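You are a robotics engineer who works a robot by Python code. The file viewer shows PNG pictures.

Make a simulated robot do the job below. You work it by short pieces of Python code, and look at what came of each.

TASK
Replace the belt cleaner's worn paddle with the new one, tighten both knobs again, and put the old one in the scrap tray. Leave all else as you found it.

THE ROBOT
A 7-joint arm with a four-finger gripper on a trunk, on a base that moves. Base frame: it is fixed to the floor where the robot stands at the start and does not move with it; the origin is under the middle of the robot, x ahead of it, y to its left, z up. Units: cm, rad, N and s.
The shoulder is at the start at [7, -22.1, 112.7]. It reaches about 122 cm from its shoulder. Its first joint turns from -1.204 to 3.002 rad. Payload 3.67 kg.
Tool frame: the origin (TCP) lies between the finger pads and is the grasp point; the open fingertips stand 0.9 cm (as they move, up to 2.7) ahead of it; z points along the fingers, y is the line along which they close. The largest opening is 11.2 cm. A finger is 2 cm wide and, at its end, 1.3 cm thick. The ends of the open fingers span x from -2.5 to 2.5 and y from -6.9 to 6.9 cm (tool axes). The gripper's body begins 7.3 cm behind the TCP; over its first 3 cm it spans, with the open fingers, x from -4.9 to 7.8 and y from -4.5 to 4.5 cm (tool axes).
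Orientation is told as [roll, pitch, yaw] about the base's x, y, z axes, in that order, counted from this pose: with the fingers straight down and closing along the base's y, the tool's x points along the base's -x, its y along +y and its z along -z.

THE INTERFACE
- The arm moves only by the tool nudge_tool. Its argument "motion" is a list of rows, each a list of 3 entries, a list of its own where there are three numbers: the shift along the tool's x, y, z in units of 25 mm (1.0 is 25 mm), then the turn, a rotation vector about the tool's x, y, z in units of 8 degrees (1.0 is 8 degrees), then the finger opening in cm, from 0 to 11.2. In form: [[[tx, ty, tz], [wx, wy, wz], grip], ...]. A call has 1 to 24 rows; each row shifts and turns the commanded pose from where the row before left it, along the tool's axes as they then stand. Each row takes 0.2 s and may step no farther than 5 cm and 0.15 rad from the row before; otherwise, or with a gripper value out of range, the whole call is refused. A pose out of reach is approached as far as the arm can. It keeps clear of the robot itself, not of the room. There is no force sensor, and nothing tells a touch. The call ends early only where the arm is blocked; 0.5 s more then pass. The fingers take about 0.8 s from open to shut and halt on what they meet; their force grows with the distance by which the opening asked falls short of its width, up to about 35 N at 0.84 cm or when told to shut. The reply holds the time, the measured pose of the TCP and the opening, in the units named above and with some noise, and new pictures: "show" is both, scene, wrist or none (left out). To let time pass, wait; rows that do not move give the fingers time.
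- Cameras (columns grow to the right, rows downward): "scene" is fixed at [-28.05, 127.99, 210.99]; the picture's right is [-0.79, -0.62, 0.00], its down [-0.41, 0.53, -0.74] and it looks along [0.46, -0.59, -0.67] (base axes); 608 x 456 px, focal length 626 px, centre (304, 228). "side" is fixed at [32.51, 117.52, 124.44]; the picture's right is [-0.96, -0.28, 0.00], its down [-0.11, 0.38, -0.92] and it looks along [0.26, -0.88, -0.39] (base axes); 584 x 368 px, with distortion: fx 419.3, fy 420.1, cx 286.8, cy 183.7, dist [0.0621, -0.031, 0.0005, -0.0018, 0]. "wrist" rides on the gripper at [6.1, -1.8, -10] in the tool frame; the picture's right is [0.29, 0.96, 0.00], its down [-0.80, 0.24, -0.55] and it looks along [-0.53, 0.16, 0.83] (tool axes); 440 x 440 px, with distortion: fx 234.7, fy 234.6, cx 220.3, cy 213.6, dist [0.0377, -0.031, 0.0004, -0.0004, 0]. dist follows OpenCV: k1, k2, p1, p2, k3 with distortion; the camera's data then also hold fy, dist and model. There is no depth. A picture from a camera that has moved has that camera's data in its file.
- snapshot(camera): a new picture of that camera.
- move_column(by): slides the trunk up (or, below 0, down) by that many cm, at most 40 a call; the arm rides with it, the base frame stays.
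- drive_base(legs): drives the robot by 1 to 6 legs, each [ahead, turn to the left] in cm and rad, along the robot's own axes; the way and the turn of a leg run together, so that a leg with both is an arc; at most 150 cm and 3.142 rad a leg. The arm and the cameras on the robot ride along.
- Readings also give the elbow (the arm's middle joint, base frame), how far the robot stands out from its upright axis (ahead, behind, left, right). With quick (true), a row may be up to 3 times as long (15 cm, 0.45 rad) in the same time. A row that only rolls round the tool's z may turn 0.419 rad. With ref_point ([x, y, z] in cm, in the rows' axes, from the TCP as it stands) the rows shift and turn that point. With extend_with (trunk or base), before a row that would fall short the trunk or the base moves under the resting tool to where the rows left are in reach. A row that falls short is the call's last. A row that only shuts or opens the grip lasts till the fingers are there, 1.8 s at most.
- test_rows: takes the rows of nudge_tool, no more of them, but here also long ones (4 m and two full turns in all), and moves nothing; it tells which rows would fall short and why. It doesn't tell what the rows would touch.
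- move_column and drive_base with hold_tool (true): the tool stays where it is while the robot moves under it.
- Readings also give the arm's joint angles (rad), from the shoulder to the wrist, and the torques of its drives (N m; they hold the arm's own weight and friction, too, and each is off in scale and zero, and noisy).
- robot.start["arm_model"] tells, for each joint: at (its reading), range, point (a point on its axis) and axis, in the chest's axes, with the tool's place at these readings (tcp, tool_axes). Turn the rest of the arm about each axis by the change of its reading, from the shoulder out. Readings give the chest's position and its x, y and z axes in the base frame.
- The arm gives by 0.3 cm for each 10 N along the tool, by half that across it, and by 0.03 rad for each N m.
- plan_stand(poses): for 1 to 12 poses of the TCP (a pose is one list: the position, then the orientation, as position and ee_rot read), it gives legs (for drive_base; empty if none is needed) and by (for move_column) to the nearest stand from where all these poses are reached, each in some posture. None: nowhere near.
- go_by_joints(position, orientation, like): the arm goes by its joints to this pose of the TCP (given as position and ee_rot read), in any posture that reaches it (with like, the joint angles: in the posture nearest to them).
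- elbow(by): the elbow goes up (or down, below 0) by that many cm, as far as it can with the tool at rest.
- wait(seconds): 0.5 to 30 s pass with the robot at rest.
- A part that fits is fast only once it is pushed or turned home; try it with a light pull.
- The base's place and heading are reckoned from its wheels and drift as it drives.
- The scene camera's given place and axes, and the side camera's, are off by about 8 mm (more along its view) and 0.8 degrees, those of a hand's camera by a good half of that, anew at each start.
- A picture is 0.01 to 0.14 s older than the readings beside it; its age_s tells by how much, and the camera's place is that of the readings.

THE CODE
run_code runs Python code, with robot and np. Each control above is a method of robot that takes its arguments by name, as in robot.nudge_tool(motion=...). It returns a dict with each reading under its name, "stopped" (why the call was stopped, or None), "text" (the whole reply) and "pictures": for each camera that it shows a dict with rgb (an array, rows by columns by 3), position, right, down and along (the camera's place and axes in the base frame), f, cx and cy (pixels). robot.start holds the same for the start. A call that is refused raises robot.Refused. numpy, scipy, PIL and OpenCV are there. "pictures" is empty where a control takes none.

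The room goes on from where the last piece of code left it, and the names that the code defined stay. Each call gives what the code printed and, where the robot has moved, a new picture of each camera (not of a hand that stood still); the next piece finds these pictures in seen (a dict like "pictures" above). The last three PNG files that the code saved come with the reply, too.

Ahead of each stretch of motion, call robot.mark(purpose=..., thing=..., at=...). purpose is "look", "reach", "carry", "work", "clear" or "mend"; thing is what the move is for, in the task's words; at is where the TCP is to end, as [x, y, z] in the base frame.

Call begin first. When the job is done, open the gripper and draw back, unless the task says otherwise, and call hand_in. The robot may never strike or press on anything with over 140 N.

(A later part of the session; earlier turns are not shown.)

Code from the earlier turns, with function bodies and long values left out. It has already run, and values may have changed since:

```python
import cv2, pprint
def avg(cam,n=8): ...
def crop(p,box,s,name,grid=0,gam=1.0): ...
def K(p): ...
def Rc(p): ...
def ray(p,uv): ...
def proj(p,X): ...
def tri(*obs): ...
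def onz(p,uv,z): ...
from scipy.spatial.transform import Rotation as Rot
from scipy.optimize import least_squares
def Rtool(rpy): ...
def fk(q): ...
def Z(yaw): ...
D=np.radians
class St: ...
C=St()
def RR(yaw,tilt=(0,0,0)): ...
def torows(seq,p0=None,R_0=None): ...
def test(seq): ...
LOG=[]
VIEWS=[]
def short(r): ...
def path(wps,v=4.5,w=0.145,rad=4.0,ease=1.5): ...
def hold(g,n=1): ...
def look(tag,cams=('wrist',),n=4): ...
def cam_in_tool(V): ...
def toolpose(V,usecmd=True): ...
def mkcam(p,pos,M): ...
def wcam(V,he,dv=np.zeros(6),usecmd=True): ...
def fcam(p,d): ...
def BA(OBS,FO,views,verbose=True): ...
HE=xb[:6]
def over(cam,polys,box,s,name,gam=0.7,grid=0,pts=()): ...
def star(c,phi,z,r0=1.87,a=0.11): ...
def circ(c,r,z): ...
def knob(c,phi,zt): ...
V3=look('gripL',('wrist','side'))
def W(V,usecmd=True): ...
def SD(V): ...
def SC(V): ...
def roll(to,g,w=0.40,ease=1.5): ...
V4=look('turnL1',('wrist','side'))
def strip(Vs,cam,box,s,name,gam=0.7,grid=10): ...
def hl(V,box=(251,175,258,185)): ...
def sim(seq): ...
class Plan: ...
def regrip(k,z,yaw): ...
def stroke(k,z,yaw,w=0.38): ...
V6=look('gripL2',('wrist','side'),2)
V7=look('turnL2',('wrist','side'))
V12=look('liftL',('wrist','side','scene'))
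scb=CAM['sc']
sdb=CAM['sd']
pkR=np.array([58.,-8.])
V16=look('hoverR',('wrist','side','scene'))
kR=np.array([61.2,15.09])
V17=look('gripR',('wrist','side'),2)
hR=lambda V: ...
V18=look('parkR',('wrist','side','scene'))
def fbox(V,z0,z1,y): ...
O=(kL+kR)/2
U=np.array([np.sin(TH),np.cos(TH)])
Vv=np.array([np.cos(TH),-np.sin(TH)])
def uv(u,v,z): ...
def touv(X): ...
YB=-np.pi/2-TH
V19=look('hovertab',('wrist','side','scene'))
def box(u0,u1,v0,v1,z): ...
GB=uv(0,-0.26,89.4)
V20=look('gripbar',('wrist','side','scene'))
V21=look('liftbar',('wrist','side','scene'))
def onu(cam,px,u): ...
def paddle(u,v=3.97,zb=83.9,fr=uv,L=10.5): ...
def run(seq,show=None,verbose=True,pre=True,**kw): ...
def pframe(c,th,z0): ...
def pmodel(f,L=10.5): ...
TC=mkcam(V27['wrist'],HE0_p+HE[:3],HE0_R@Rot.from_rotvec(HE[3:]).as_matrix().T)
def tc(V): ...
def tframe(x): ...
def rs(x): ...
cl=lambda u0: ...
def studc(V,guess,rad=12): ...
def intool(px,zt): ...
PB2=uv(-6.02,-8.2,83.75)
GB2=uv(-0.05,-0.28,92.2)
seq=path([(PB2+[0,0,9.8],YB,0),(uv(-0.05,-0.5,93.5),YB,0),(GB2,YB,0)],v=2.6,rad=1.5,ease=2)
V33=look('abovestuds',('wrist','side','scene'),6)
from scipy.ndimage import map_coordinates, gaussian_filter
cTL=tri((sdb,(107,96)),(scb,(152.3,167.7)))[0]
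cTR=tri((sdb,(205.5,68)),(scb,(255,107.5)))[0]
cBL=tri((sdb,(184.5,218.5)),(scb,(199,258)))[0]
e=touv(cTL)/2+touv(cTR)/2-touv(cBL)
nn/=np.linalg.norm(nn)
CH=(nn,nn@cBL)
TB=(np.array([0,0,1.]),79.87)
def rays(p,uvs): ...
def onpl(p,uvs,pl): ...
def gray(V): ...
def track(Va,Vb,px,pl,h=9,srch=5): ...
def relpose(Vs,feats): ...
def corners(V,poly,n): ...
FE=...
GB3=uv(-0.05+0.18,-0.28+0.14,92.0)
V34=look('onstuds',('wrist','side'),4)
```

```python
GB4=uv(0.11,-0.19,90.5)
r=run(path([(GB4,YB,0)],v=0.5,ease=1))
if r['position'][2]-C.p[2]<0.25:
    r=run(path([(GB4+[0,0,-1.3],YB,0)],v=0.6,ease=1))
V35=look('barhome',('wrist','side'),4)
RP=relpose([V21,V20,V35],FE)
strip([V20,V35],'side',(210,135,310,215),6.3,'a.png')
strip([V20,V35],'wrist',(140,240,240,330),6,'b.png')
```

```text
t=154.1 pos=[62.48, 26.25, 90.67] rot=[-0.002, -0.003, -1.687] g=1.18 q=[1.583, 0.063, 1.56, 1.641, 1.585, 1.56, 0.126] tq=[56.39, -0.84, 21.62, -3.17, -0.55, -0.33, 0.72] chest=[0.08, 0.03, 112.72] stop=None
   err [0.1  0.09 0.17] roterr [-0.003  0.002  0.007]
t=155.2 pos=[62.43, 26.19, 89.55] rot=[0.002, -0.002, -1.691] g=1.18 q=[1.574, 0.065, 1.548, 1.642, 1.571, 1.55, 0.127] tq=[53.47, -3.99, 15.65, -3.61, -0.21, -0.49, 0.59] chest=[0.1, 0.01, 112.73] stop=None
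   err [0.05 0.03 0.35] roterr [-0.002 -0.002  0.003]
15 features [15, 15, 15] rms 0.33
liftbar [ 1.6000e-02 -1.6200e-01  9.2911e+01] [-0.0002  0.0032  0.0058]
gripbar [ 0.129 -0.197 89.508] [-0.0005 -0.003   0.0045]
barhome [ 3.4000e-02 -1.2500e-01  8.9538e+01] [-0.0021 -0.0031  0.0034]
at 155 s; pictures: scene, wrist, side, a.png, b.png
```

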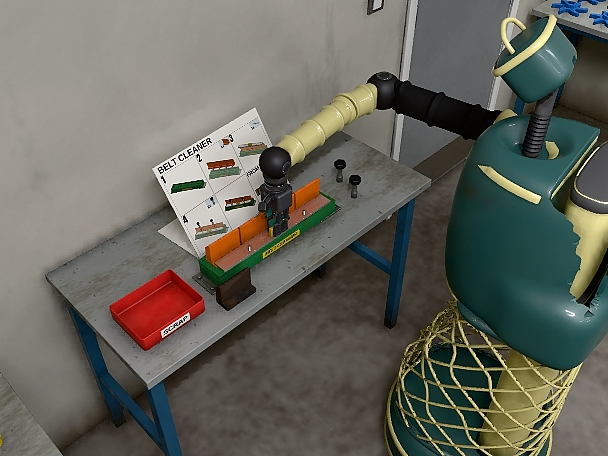

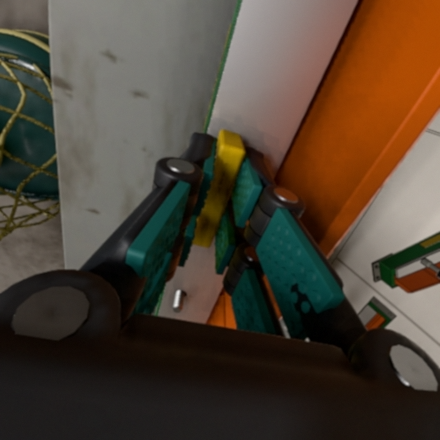

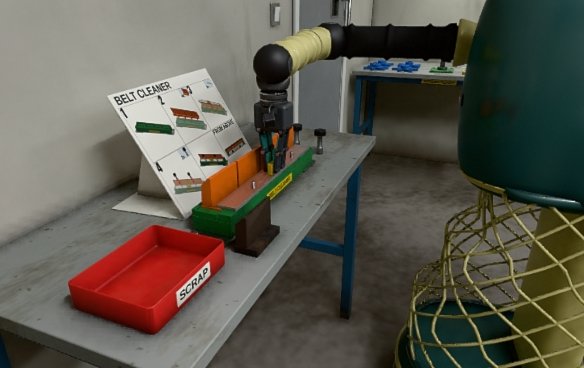

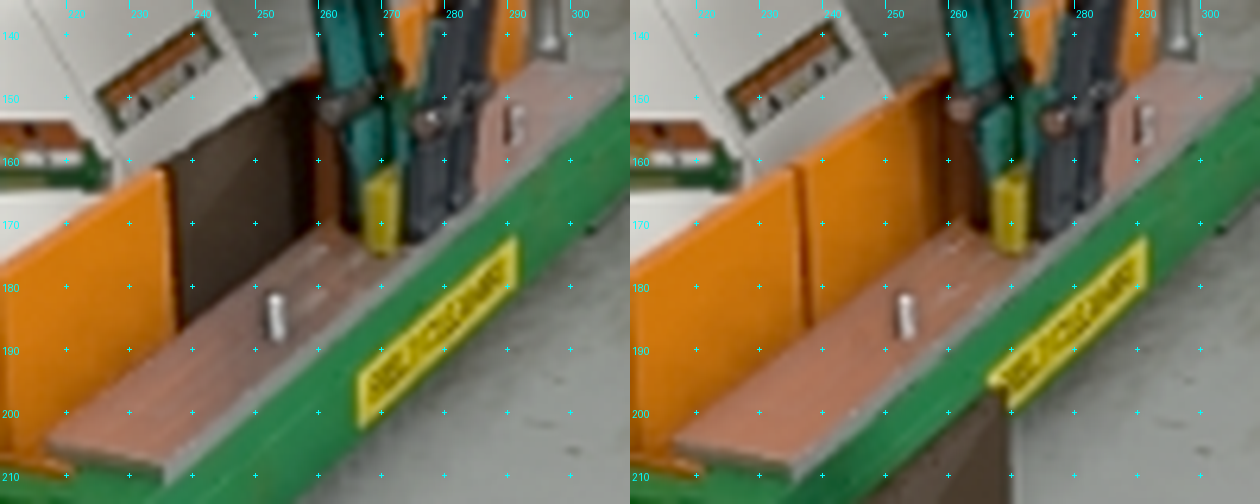

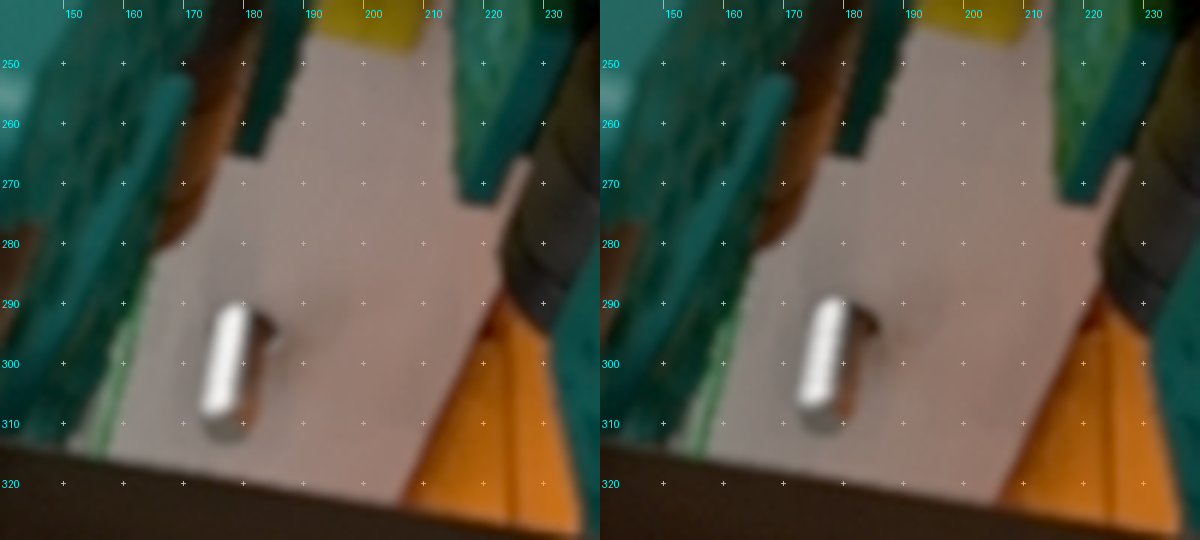

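```python
G5=GB4+[0,0,-1.0]
robot.mark(purpose='clear',thing='clamp bar',at=list(G5+[0,0,7]))
r=run([(G5,YB,0),(G5,YB,2.9)])
robot.mark(purpose='reach',thing='right knob',at=[*pkR,88.4])
r=run(path([(G5+[0,0,5],YB,2.9),(uv(-1.5,-0.5,98.3),YB+0.05,3.2),([*(pkR+[0.2,1]),98],D(-22),5.4),([*(pkR+[0.05,0.0]),91.3],D(-18),5.4)],rad=3))
V36=look('hoverpkR',('wrist','side','scene'))
def kt(c,zt,phi=0):
    return [(star(c,phi,zt+.08),'lime'),(star(c,phi,zt+1.5),'yellow'),(circ(c,1.12,zt+7.55),'cyan')]
over(tc(V36),kt([0,0],91.3-87.4),(150,105,280,235),8,'a.png',grid=10)
```

```text
t=155.9 pos=[62.53, 26.02, 89.45] rot=[0.004, -0.002, -1.691] g=2.9 q=[1.576, 0.065, 1.548, 1.644, 1.571, 1.55, 0.127] tq=[54.49, -2.38, 17.59, -5.01, -0.35, 0.05, 0.52] chest=[0.13, 0.03, 112.71] stop=None
   err [ 0.15 -0.14 -0.05] roterr [-0.002 -0.004  0.003]
t=160.0 pos=[58.17, -7.86, 91.22] rot=[0.003, 0.004, -0.314] g=5.4 q=[1.52, 0.747, 1.639, 2.175, 1.564, 1.616, -1.401] tq=[47.69, -1.77, 14.76, -3.19, -0.33, -0.21, 0.68] chest=[-0.03, 0.02, 112.9] stop=None
   err [ 0.12  0.14 -0.08] roterr [0.004 0.003 0.   ]
at 160 s; pictures: scene, wrist, side, a.png
```

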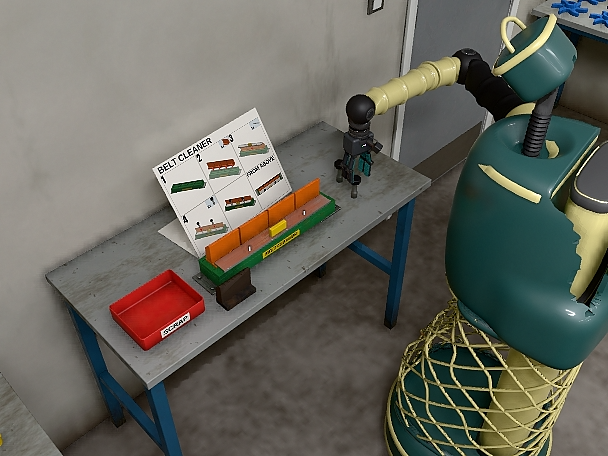

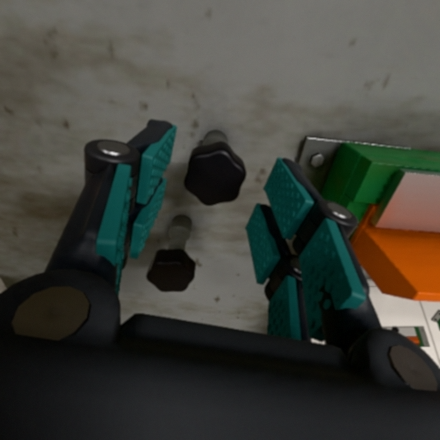

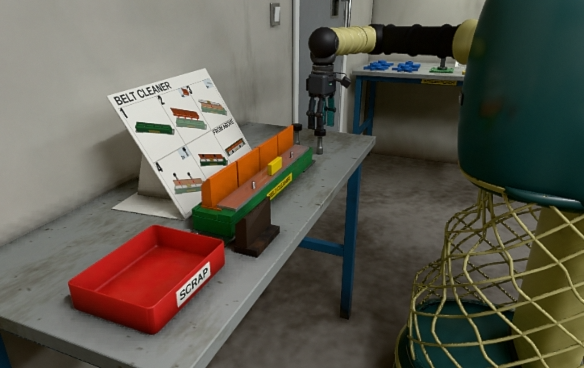

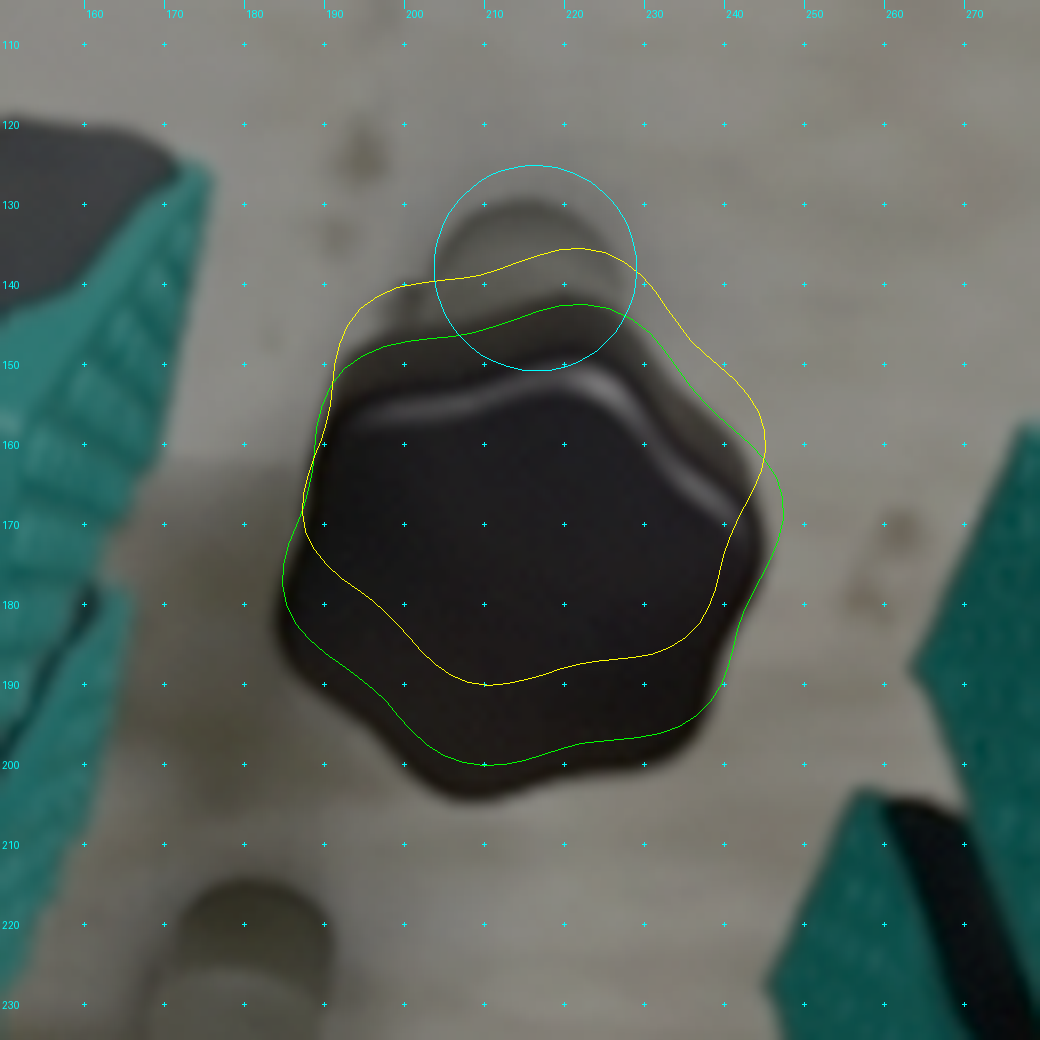

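```python
from matplotlib.path import Path as MP
```

```text
Traceback (most recent call last):
  File "code47", line 2, in <module>
    from matplotlib.path import Path as MP
ModuleNotFoundError: No module named 'matplotlib'
at 160 s; pictures: none, as the robot has not moved
```

```python
def sil(x,r0=1.84,a=0.11):
    t=np.linspace(0,2*np.pi,120,endpoint=False)
    def st(z): r=r0+a*np.cos(6*(t-x[3])); return proj(TC,np.stack([x[0]+r*np.cos(t),x[1]+r*np.sin(t),np.full_like(t,z)],1))
    return st(x[2]+0.12),st(x[2]+1.45)
def fitknob(V,x0,zsig=0.1,srch=(7,4,2.5,2)):
    g=gaussian_filter(V['wrist']['rgb'].astype(float).mean(2),0.6); x=np.array(x0,float)
    for sr in srch:
        A_,B_=sil(x); sel=[]; obs=[]
        for k,(Pp,Q) in enumerate(((A_,B_),(B_,A_))):
            tg=np.roll(Pp,-1,0)-np.roll(Pp,1,0); n=np.c_[tg[:,1],-tg[:,0]]; n/=np.linalg.norm(n,axis=1)[:,None]
            if np.mean(np.sum(n*(Pp-Pp.mean(0)),1))<0: n=-n
            for i in range(len(Pp)):
                if cv2.pointPolygonTest(Q.astype(np.float32),tuple(map(float,Pp[i])),True)>-1.0: continue
                if k==1 and 200<Pp[i,0]<232: continue
                s=np.arange(-sr,sr+.01,.2); pr=map_coordinates(g,(Pp[i]+s[:,None]*n[i])[:,::-1].T,order=3); d=np.gradient(pr)*5; j=d.argmax()
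                if d[j]>6 and 0<j<len(s)-1: sel.append((k,i)); obs.append((Pp[i]+s[j]*n[i],n[i]))
        def res(y):
            AB=sil(y); return np.r_[[(AB[k][i]-o)@n/.4 for (k,i),(o,n) in zip(sel,obs)],(y[2]-x0[2])/zsig*3]
        s_=least_squares(res,x,loss='cauchy'); x=s_.x
    return x.round(3),len(sel),round(float(np.median(np.abs(s_.fun))*.4),2)
for V,z in ((V16,3.7),(V3,1.1),(V4,1.0),(V6,1.1),(V7,1.1),(V12,1.2),(V17,1.1),(V18,1.1),(V36,3.85)):
    print(V['tag'],fitknob(V,[0 if V is not V36 else -.3,0,z,0]))
```

```text
hoverR (array([0.081, 0.041, 3.403, 0.054]), 97, 0.2)
gripL (array([ 0.004, -0.045,  0.751,  0.018]), 82, 0.19)
turnL1 (array([-0.01 , -0.042,  0.838,  0.022]), 80, 0.17)
gripL2 (array([ 0.057, -0.029,  0.859,  0.005]), 81, 0.2)
turnL2 (array([ 0.041, -0.042,  0.955,  0.007]), 81, 0.02)
liftL (array([ 0.094, -0.04 ,  0.816, -0.003]), 79, 0.18)
gripR (array([ 0.015, -0.037,  0.747,  0.028]), 84, 0.2)
parkR (array([ 0.001, -0.024,  0.813, -0.003]), 80, 0.17)
hoverpkR (array([-2.550e-01, -2.700e-02,  3.613e+00, -1.000e-03]), 95, 0.04)
at 160 s; pictures: none, as the robot has not moved
```

```python
GK=C.p+RR(C.yaw)@np.array([-0.28,0.01,2.85])
r=run(path([(GK+[0,0,1.6],C.yaw,5.2),(GK,C.yaw,4.9)],v=1.5,rad=.5)+[(GK,C.yaw,0)])
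V37=look('gripkR',('wrist','side'),3); print(fitknob(V37,[0,0,1.1,0]))
assert 3.6<r['grip_width']<4.0
robot.mark(purpose='carry',thing='right knob',at=[*kR,95.3])
r=run(path([(GK+[0,0,11.5],D(-8),0),([*kR,100.3],D(68),0),([*kR,97.2],D(72),0)],rad=3,ease=2))
V38=look('abovestudR',('wrist','side','scene'),6); print(fitknob(V38,[0,0,1.1,0]))
print(toolpose(V38,False)[0])
crop(V38['side'],(275,115,310,165),20,'a.png',10,0.7)
crop(V38['wrist'],(160,95,270,240),7,'b.png',10,0.7)
crop(V38['scene'],(285,180,325,225),20,'c.png',10,0.7)
```

```text
t=162.2 pos=[58.35, -7.9, 88.45] rot=[0.001, 0.0, -0.313] g=3.83 q=[1.513, 0.747, 1.609, 2.169, 1.534, 1.593, -1.408] tq=[46.29, -2.35, 15.18, -2.64, -0.11, -0.27, 0.68] chest=[-0.0, 0.02, 111.82] stop=None
   err [0.03 0.18 0.  ] roterr [ 0.001 -0.     0.001]
(array([ 0.174, -0.043,  0.779, -0.006]), 77, 0.03)
t=165.6 pos=[61.08, 15.2, 97.29] rot=[0.002, 0.001, 1.26] g=3.83 q=[1.588, 0.267, 1.681, 1.847, 1.62, 1.679, -2.82] tq=[53.28, -0.69, 18.6, -5.06, -0.47, -0.19, 0.84] chest=[-0.04, -0.08, 112.94] stop=None
   err [-0.12  0.11  0.09] roterr [-0.     0.002  0.003]
(array([ 0.154, -0.032,  0.81 , -0.004]), 81, 0.04)
[61.12108333 15.21070635 97.24446406]
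at 166 s; pictures: scene, wrist, side, a.png, b.png, c.png
```

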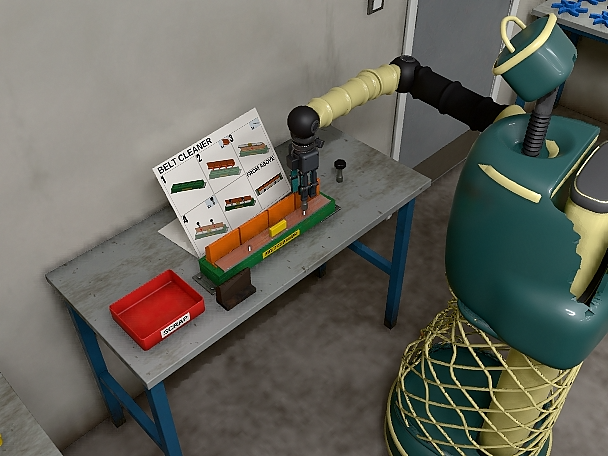

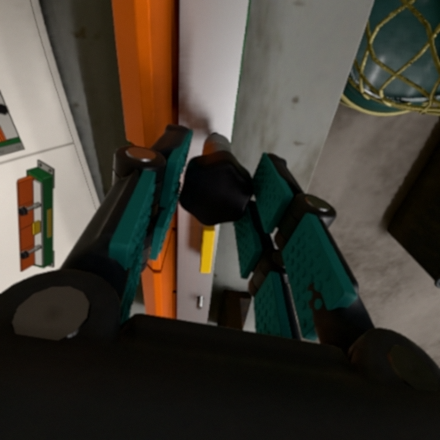

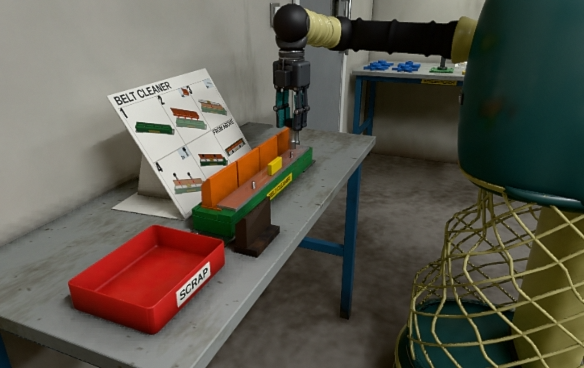

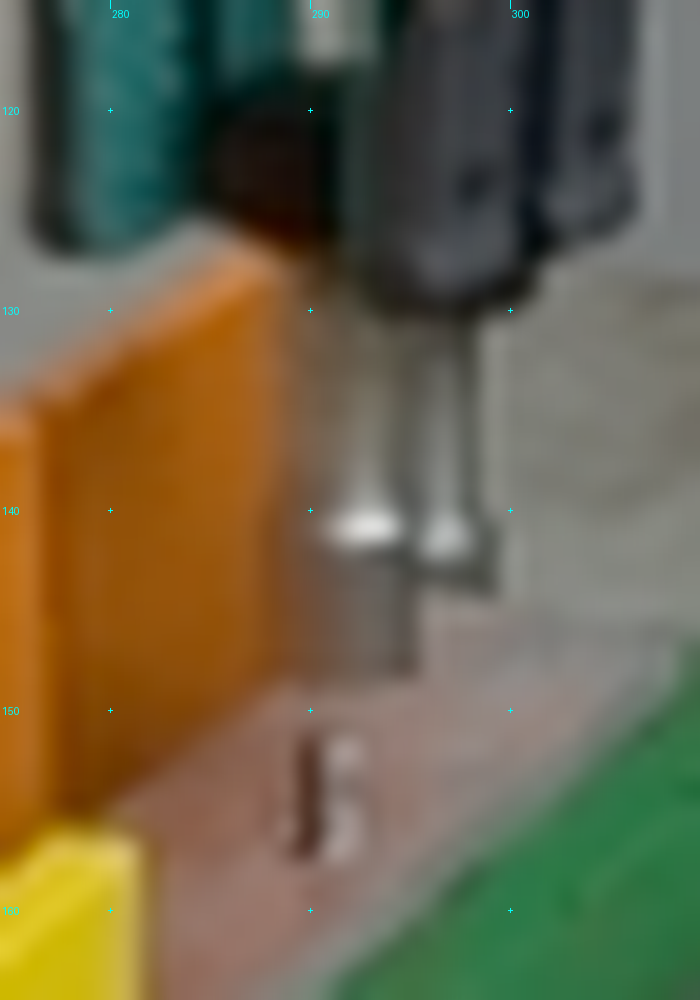

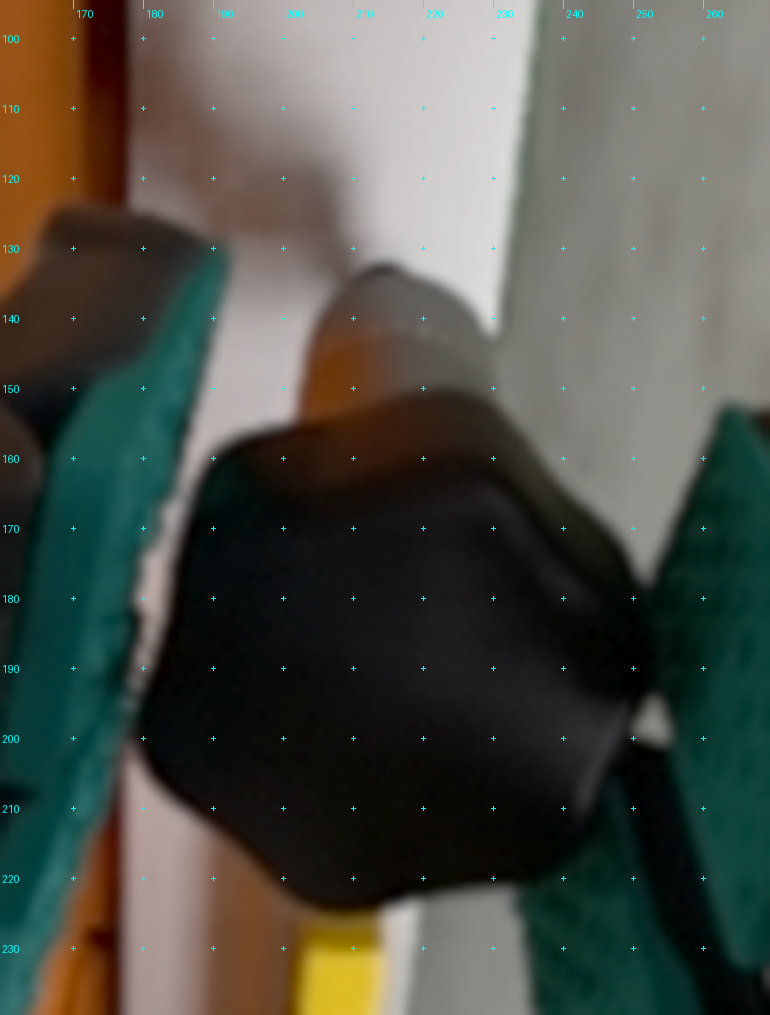

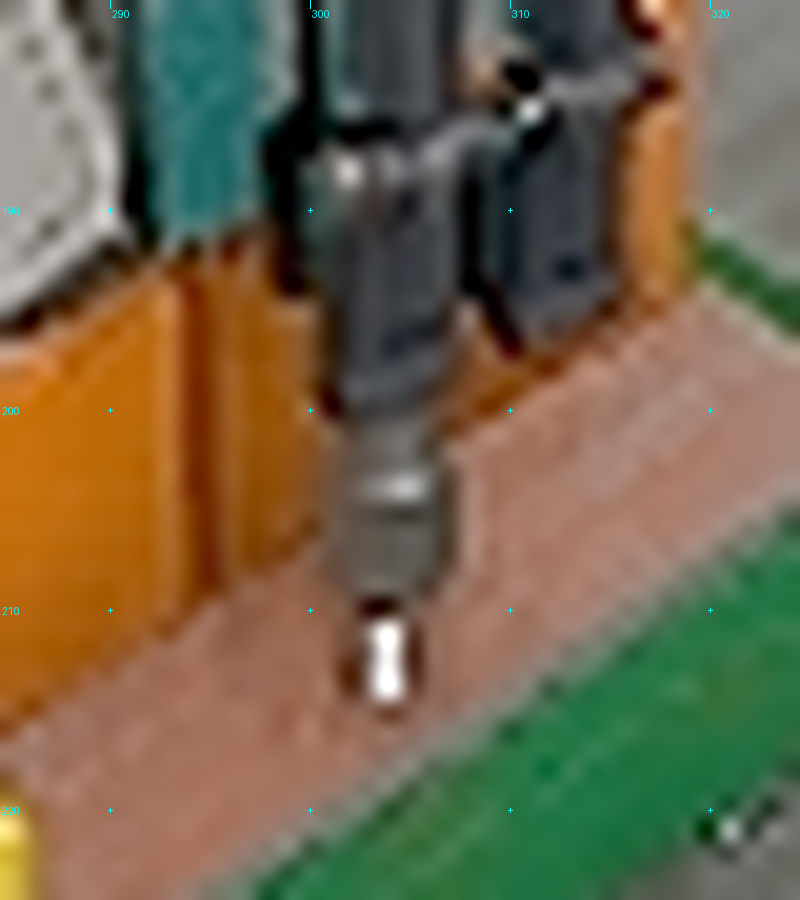

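```python
TR=[V for V in VIEWS if V['tag']=='turnR']
def relpose2(Vs,feats):
    global YB
    sv=YB; YB=Vs[0]['cmd'][1]
    try: return relpose(Vs,feats)
    finally: YB=sv
FR=[(tuple(p),TB) for p in corners(V38,[(262,12),(345,12),(312,170),(262,135)],8)]+[(tuple(p),CH) for p in corners(V38,[(12,40),(35,40),(75,180),(60,255),(12,265)],12)]
RP=relpose2([V38,TR[0],TR[3],TR[4]],FR)
def foot(V,x0,zf,ang=(-75,75)):
    g=gaussian_filter(V['wrist']['rgb'].astype(float),(0.6,0.6,0)); t=np.radians(np.linspace(*ang,31)); x=np.array(x0,float)
    cir=lambda y:proj(TC,np.stack([y[0]+1.1*np.cos(t),y[1]+1.1*np.sin(t),np.full_like(t,zf)],1))
    for sr in (4,2.5,2):
        Pp=cir(x); c=proj(TC,[x[0],x[1],zf]); n=Pp-c; n/=np.linalg.norm(n,axis=1)[:,None]; ob=[]
        for i in range(len(t)):
            s=np.arange(-sr,sr+.01,.2); pr=np.stack([map_coordinates(g[...,k],(Pp[i]+s[:,None]*n[i])[:,::-1].T,order=3) for k in range(3)],1)
            d=np.linalg.norm(np.gradient(pr,axis=0),axis=1); ob.append(Pp[i]+s[d.argmax()]*n[i])
        s_=least_squares(lambda y:np.sum((cir(y)-ob)*n,1)/.3,x,loss='cauchy'); x=s_.x
    return x.round(3)
for V,(P_,R_) in zip([V38,TR[0],TR[3],TR[4]],RP):
    k=fitknob(V,[0,0,1.1,0])[0]; ft_=foot(V,k[:2],8.6)
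    print(V['tag'],k,ft_,'head',(P_+R_@np.r_[k[:2],1.1]).round(3),'foot',(P_+R_@np.r_[ft_,8.6]).round(3))
print(foot(V37,[.15,0],8.6),foot(V18,[0,0],8.6))
strip([TR[3],V37,V38],'wrist',(190,120,245,175),7.5,'a.png')
```

```text
15 features [15, 12, 13, 15] rms 0.26
abovestudR [-1.0893e+01 -8.6000e-02  9.7240e+01] [-0.0004  0.0023  0.0045]
turnR [-1.1066e+01  2.0000e-02  9.4980e+01] [-0.0022  0.0033  0.0066]
turnR [-1.0991e+01  2.6000e-02  9.5330e+01] [ 0.0034 -0.0005  0.0072]
turnR [-1.1014e+01  5.1000e-02  9.5705e+01] [-0.0014  0.002   0.0042]
abovestudR [ 0.154 -0.032  0.81  -0.004] [ 0.083 -0.033] head [61.117 15.068 96.14 ] foot [61.122 15.132 88.64 ]
turnR [-0.02  -0.03   0.878  0.03 ] [-0.077 -0.067] head [61.25  15.047 93.88 ] foot [61.278 15.074 86.379]
turnR [ 0.076 -0.028  0.941  0.015] [ 0.086 -0.073] head [61.239 15.036 94.23 ] foot [61.282 15.039 86.73 ]
turnR [-0.007 -0.021  0.828  0.004] [-0.008 -0.132] head [61.276 15.086 94.605] foot [61.367 15.043 87.105]
[ 0.106 -0.003] [-0.059 -0.001]
at 166 s; pictures: a.png
```

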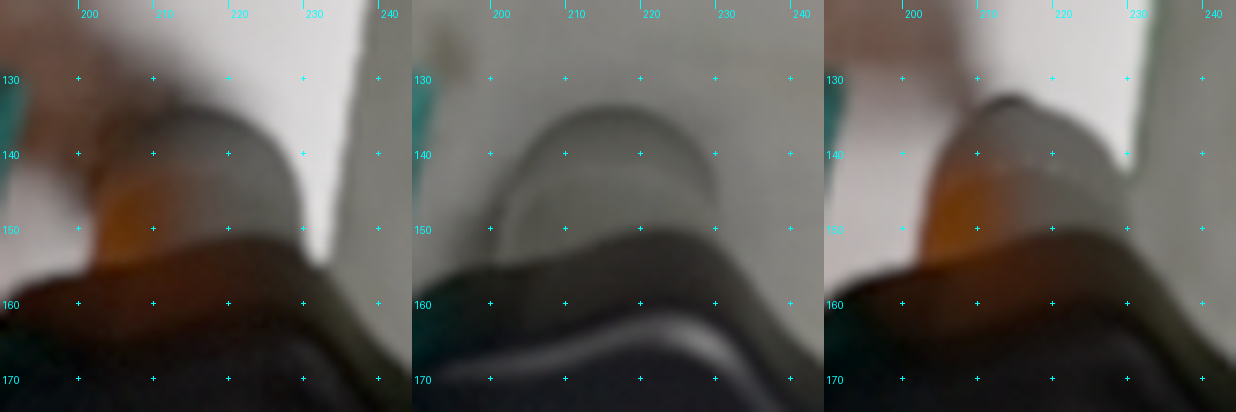

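```python
cR=kR+[0.14,-0.04]
r=run([([*cR,97.1],C.yaw,0),([*cR,96.85],C.yaw,0),([*cR,96.55],C.yaw,0),([*cR,96.2],C.yaw,0),([*cR,95.9],C.yaw,0)])
if r['position'][2]-C.p[2]<0.25:
    r=run([([*cR,95.65],C.yaw,0),([*cR,95.35],C.yaw,0),([*cR,95.1],C.yaw,0)])
V39=look('onstudR',('wrist','side'),4); print(fitknob(V39,[0.1,0,1.1,0]),hR(V39),[hR(V) for V in TR])
RP=relpose2([V38,TR[0],TR[3],V39],FR)
strip([TR[3],TR[4],V39],'side',(277,125,307,167),14,'a.png')
```

```text
t=166.8 pos=[61.57, 15.17, 96.49] rot=[-0.003, 0.004, 1.259] g=3.83 q=[1.583, 0.269, 1.677, 1.843, 1.611, 1.677, -2.826] tq=[47.75, -2.47, 15.46, -4.2, -0.02, -0.5, 0.7] chest=[-0.07, -0.11, 112.47] stop=None
   err [0.23 0.12 0.59] roterr [-0.005 -0.002  0.002]
(array([ 0.159, -0.036,  0.803, -0.   ]), 80, 0.02) (np.float64(291.65), np.float64(143.97)) [(np.float64(292.5), np.float64(149.67)), (np.float64(292.52), np.float64(149.24)), (np.float64(292.55), np.float64(148.95)), (np.float64(292.46), np.float64(148.48)), (np.float64(292.28), np.float64(146.64))]
17 features [17, 12, 13, 17] rms 0.35
abovestudR [-1.0895e+01 -5.7000e-02  9.7241e+01] [-0.0008  0.0021  0.0042]
turnR [-1.1075e+01  4.4000e-02  9.4979e+01] [-0.0022  0.0029  0.0063]
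turnR [-1.1000e+01  5.1000e-02  9.5331e+01] [ 0.0033 -0.0008  0.007 ]
onstudR [-10.964   0.297  96.326] [-0.0044 -0.001   0.0033]
at 167 s; pictures: scene, wrist, side, a.png
```

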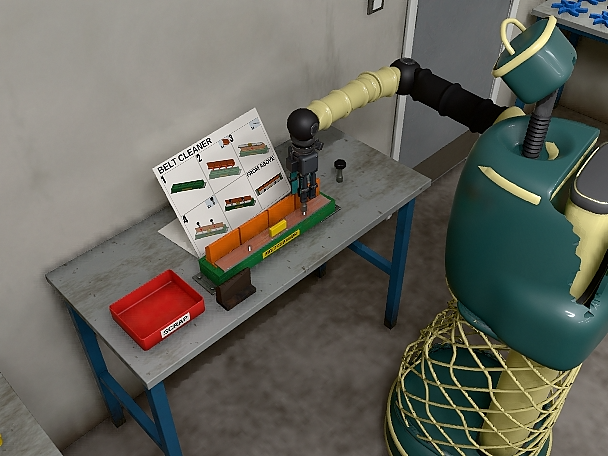

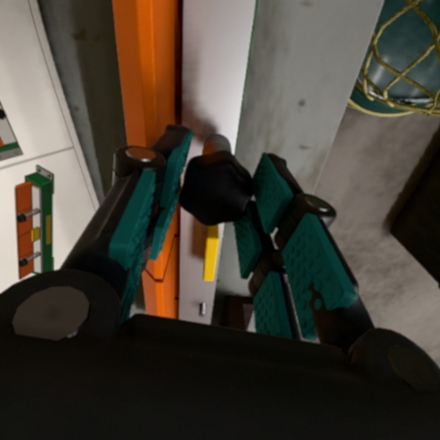

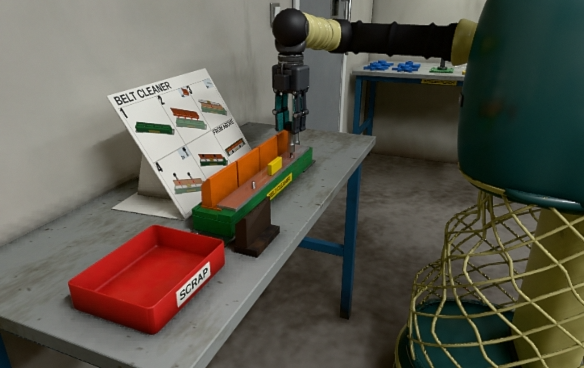

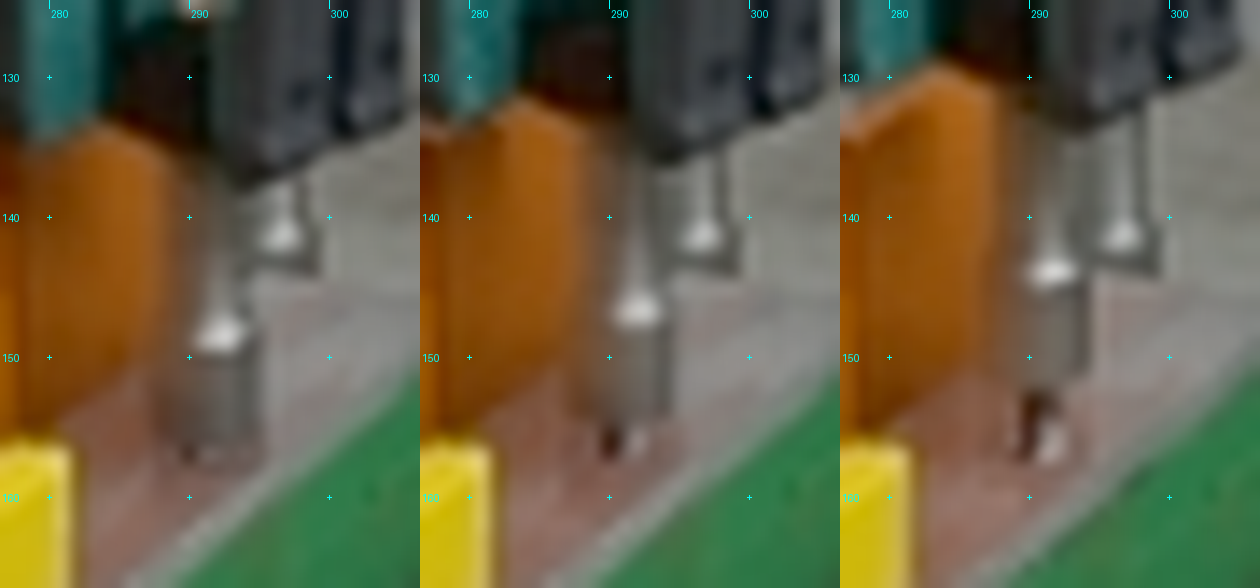

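```python
for V,(P_,R_) in zip([V38,TR[0],TR[3],V39],RP):
    k=fitknob(V,[0,0,1.1,0])[0]; ft_=foot(V,k[:2],8.6)
    print(V['tag'],k,ft_,'head',touv(P_+R_@np.r_[k[:2],1.1]),'foot',touv(P_+R_@np.r_[ft_,8.6]))
robot.mark(purpose='mend',thing='right knob',at=[*kR,95.3])
cR2=cR-0.19*Vv+0.03*U
r=run([([*cR,96.35],C.yaw,0),([*(cR+cR2)/2,96.45],C.yaw,0),([*cR2,96.45],C.yaw,0),([*cR2,96.3],C.yaw,0),([*cR2,96.0],C.yaw,0)])
V40=look('onstudR2',('wrist','side'),4); print(fitknob(V40,[0.1,0,1.1,0]),hR(V40))
RP=relpose2([V38,TR[0],TR[3],V40],FR)
strip([TR[4],V39,V40],'side',(277,125,307,167),14,'a.png')
```

```text
abovestudR [ 0.154 -0.032  0.81  -0.004] [ 0.083 -0.033] head [-1.105e+01 -6.000e-02  9.614e+01] foot [-1.099e+01 -6.000e-02  8.864e+01]
turnR [-0.02  -0.03   0.878  0.03 ] [-0.077 -0.067] head [-1.106e+01  7.000e-02  9.388e+01] foot [-11.03   0.1   86.38]
turnR [ 0.076 -0.028  0.941  0.015] [ 0.086 -0.073] head [-1.108e+01  7.000e-02  9.423e+01] foot [-11.07   0.11  86.73]
onstudR [ 0.158 -0.036  0.803 -0.001] [ 0.085 -0.024] head [-11.13   0.3   95.23] foot [-11.09   0.32  87.73]
t=168.3 pos=[61.25, 15.18, 96.08] rot=[-0.004, -0.001, 1.262] g=3.83 q=[1.581, 0.271, 1.676, 1.85, 1.609, 1.672, -2.819] tq=[53.98, -1.8, 18.91, -4.9, -0.21, 0.04, 0.81] chest=[-0.04, -0.09, 112.44] stop=None
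   err [0.09 0.08 0.08] roterr [-0.    -0.004  0.005]
(array([ 0.153, -0.032,  0.813, -0.005]), 80, 0.04) (np.float64(292.76), np.float64(145.03))
15 features [15, 12, 13, 15] rms 0.22
abovestudR [-1.0894e+01 -6.6000e-02  9.7210e+01] [-0.0004  0.0019  0.005 ]
turnR [-1.1067e+01  4.1000e-02  9.4951e+01] [-0.0021  0.0029  0.0071]
turnR [-1.0993e+01  4.6000e-02  9.5301e+01] [ 0.0035 -0.0009  0.0078]
onstudR2 [-1.0940e+01 -3.3000e-02  9.6058e+01] [-0.0009 -0.0013  0.0038]
at 168 s; pictures: scene, wrist, side, a.png
```

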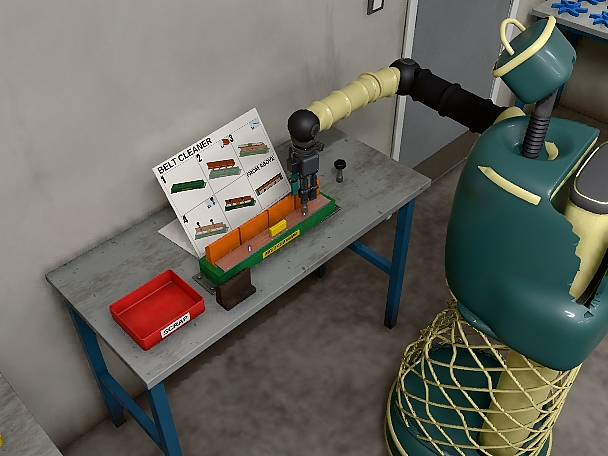

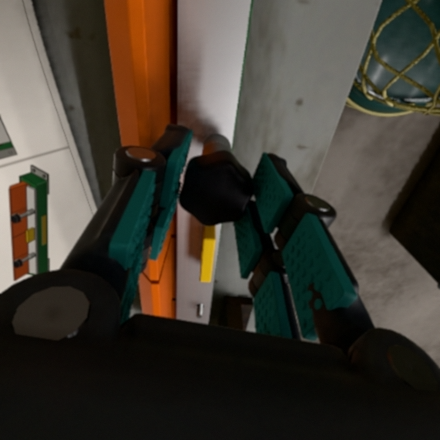

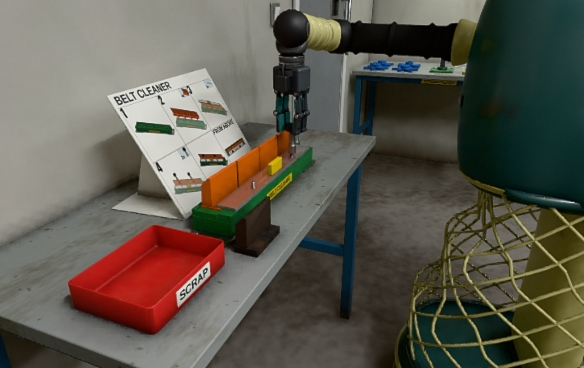

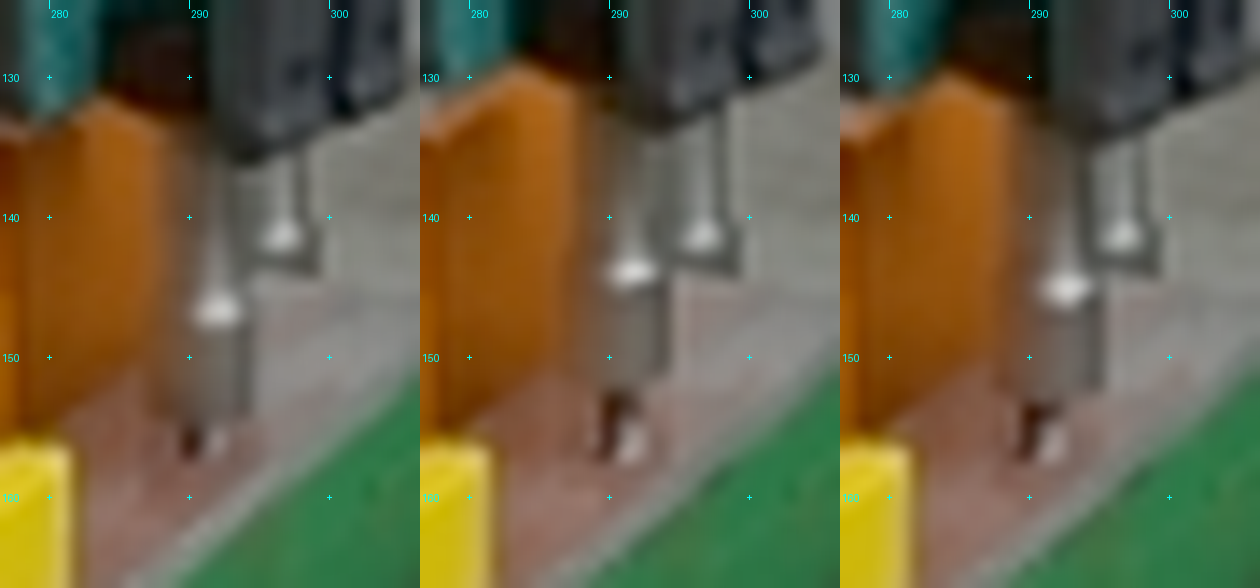

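```python
robot.mark(purpose='work',thing='right knob',at=[*kR,94.9])
cR3=cR2+0.06*Vv
r=run([([*cR3,z],C.yaw,0) for z in (95.8,95.5,95.2,95.05)])
V41=look('threadR',('wrist','side'),4); print(fitknob(V41,[0.1,0,1.1,0]),hR(V41))
RP=relpose2([V38,TR[0],TR[3],V41],FR)
strip([TR[3],TR[4],V41],'side',(277,125,307,167),14,'a.png')
```

```text
t=169.2 pos=[61.26, 15.17, 95.24] rot=[0.002, 0.001, 1.26] g=3.83 q=[1.574, 0.271, 1.667, 1.848, 1.602, 1.663, -2.822] tq=[52.36, -0.59, 16.47, -6.13, -0.76, -0.27, 0.78] chest=[-0.07, -0.1, 112.45] stop=None
   err [0.05 0.07 0.19] roterr [-0.     0.002  0.003]
(array([ 0.15 , -0.03 ,  0.824, -0.006]), 81, 0.14) (np.float64(292.54), np.float64(148.0))
13 features [13, 12, 13, 13] rms 0.22
abovestudR [-1.0895e+01 -7.0000e-02  9.7219e+01] [-0.0005  0.0024  0.0044]
turnR [-1.1071e+01  3.5000e-02  9.4962e+01] [-0.0021  0.0034  0.0066]
turnR [-1.0996e+01  4.0000e-02  9.5311e+01] [ 0.0035 -0.0005  0.0072]
threadR [-1.0911e+01  5.5000e-02  9.5281e+01] [-0.0016  0.0021  0.0044]
at 169 s; pictures: scene, wrist, side, a.png
```

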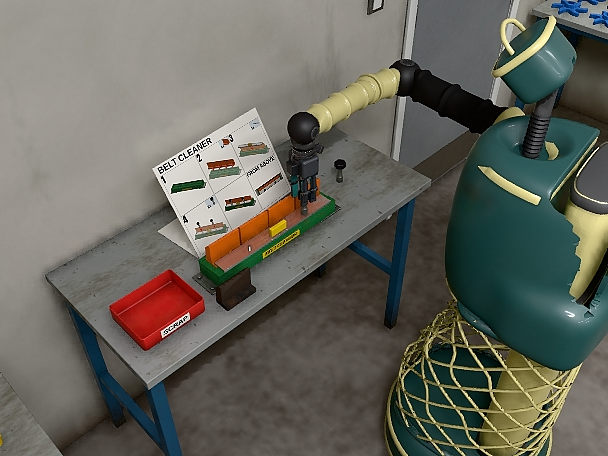

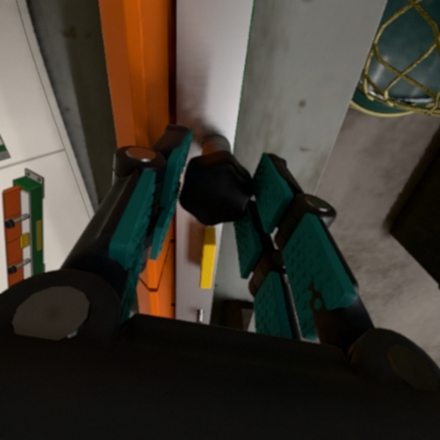

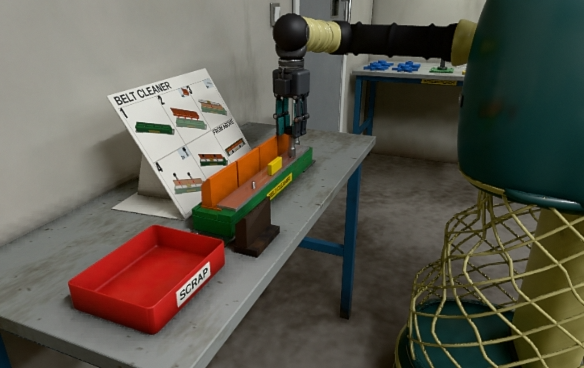

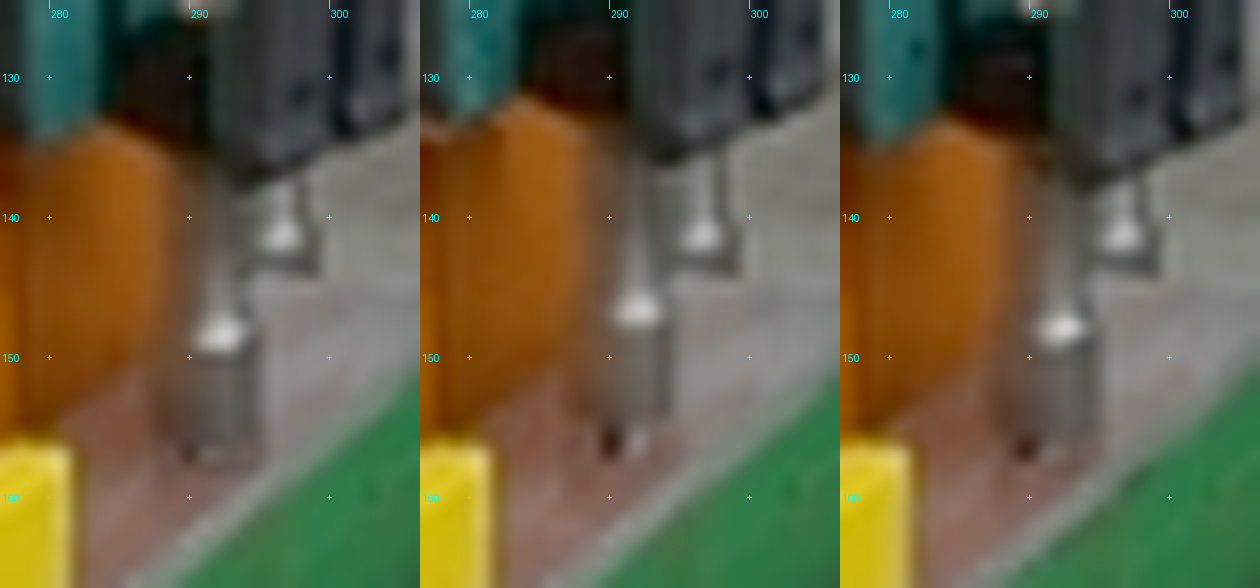

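```python
def stroke_ref(ref,yaw,w=0.3):
    seq=roll(yaw,0,w=w,ease=2); rows=torows(seq); ref=np.array(ref,float)
    Kc=C.p+RR(C.yaw)@ref
    try:
        r=robot.nudge_tool(motion=rows,ref_point=[float(a) for a in ref])
        C.yaw=yaw; C.p=Kc-RR(yaw)@ref; C.g=0; C.r=r; LOG.append((C.p.copy(),C.yaw,C.g,{k:v for k,v in r.items() if k!='pictures'}))
        print(short(r)); print('   err',(np.array(r['position'])-C.p).round(2),'roterr',Rot.from_matrix(Rtool(r['ee_rot'])@RR(C.yaw).T).as_rotvec().round(3))
        if r['stopped'] or 'out of reach' in r['text']: print(r['text'])
    except robot.Refused as e:
        print('refused',e)
        r=run([(Kc-RR(s[1])@ref,s[1],0) for s in roll(yaw,0,w=0.148,ease=1)])
    return r,Kc
r,KcR=stroke_ref([0.13,0,0],D(-228))
V42=look('screwR1',('wrist','side'),4); print(fitknob(V42,[0.1,0,1.1,0]),hR(V42),KcR)
strip([V41,V42,V17],'side',(277,125,307,167),14,'a.png')
```

```text
t=173.6 pos=[61.27, 15.17, 95.29] rot=[0.002, -0.003, 2.302] g=3.83 q=[1.628, 0.276, 1.606, 1.852, 1.639, 1.604, 2.419] tq=[53.22, -0.85, 16.87, -5.46, -0.66, 0.19, 0.48] chest=[0.02, -0.04, 112.54] stop=None
   err [0.18 0.1  0.24] roterr [ 0.001  0.003 -0.002]
(array([ 0.183, -0.03 ,  0.684, -0.005]), 80, 0.2) (np.float64(292.32), np.float64(148.49)) [61.1744815  14.97206065 95.05      ]
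at 174 s; pictures: scene, wrist, side, a.png
```

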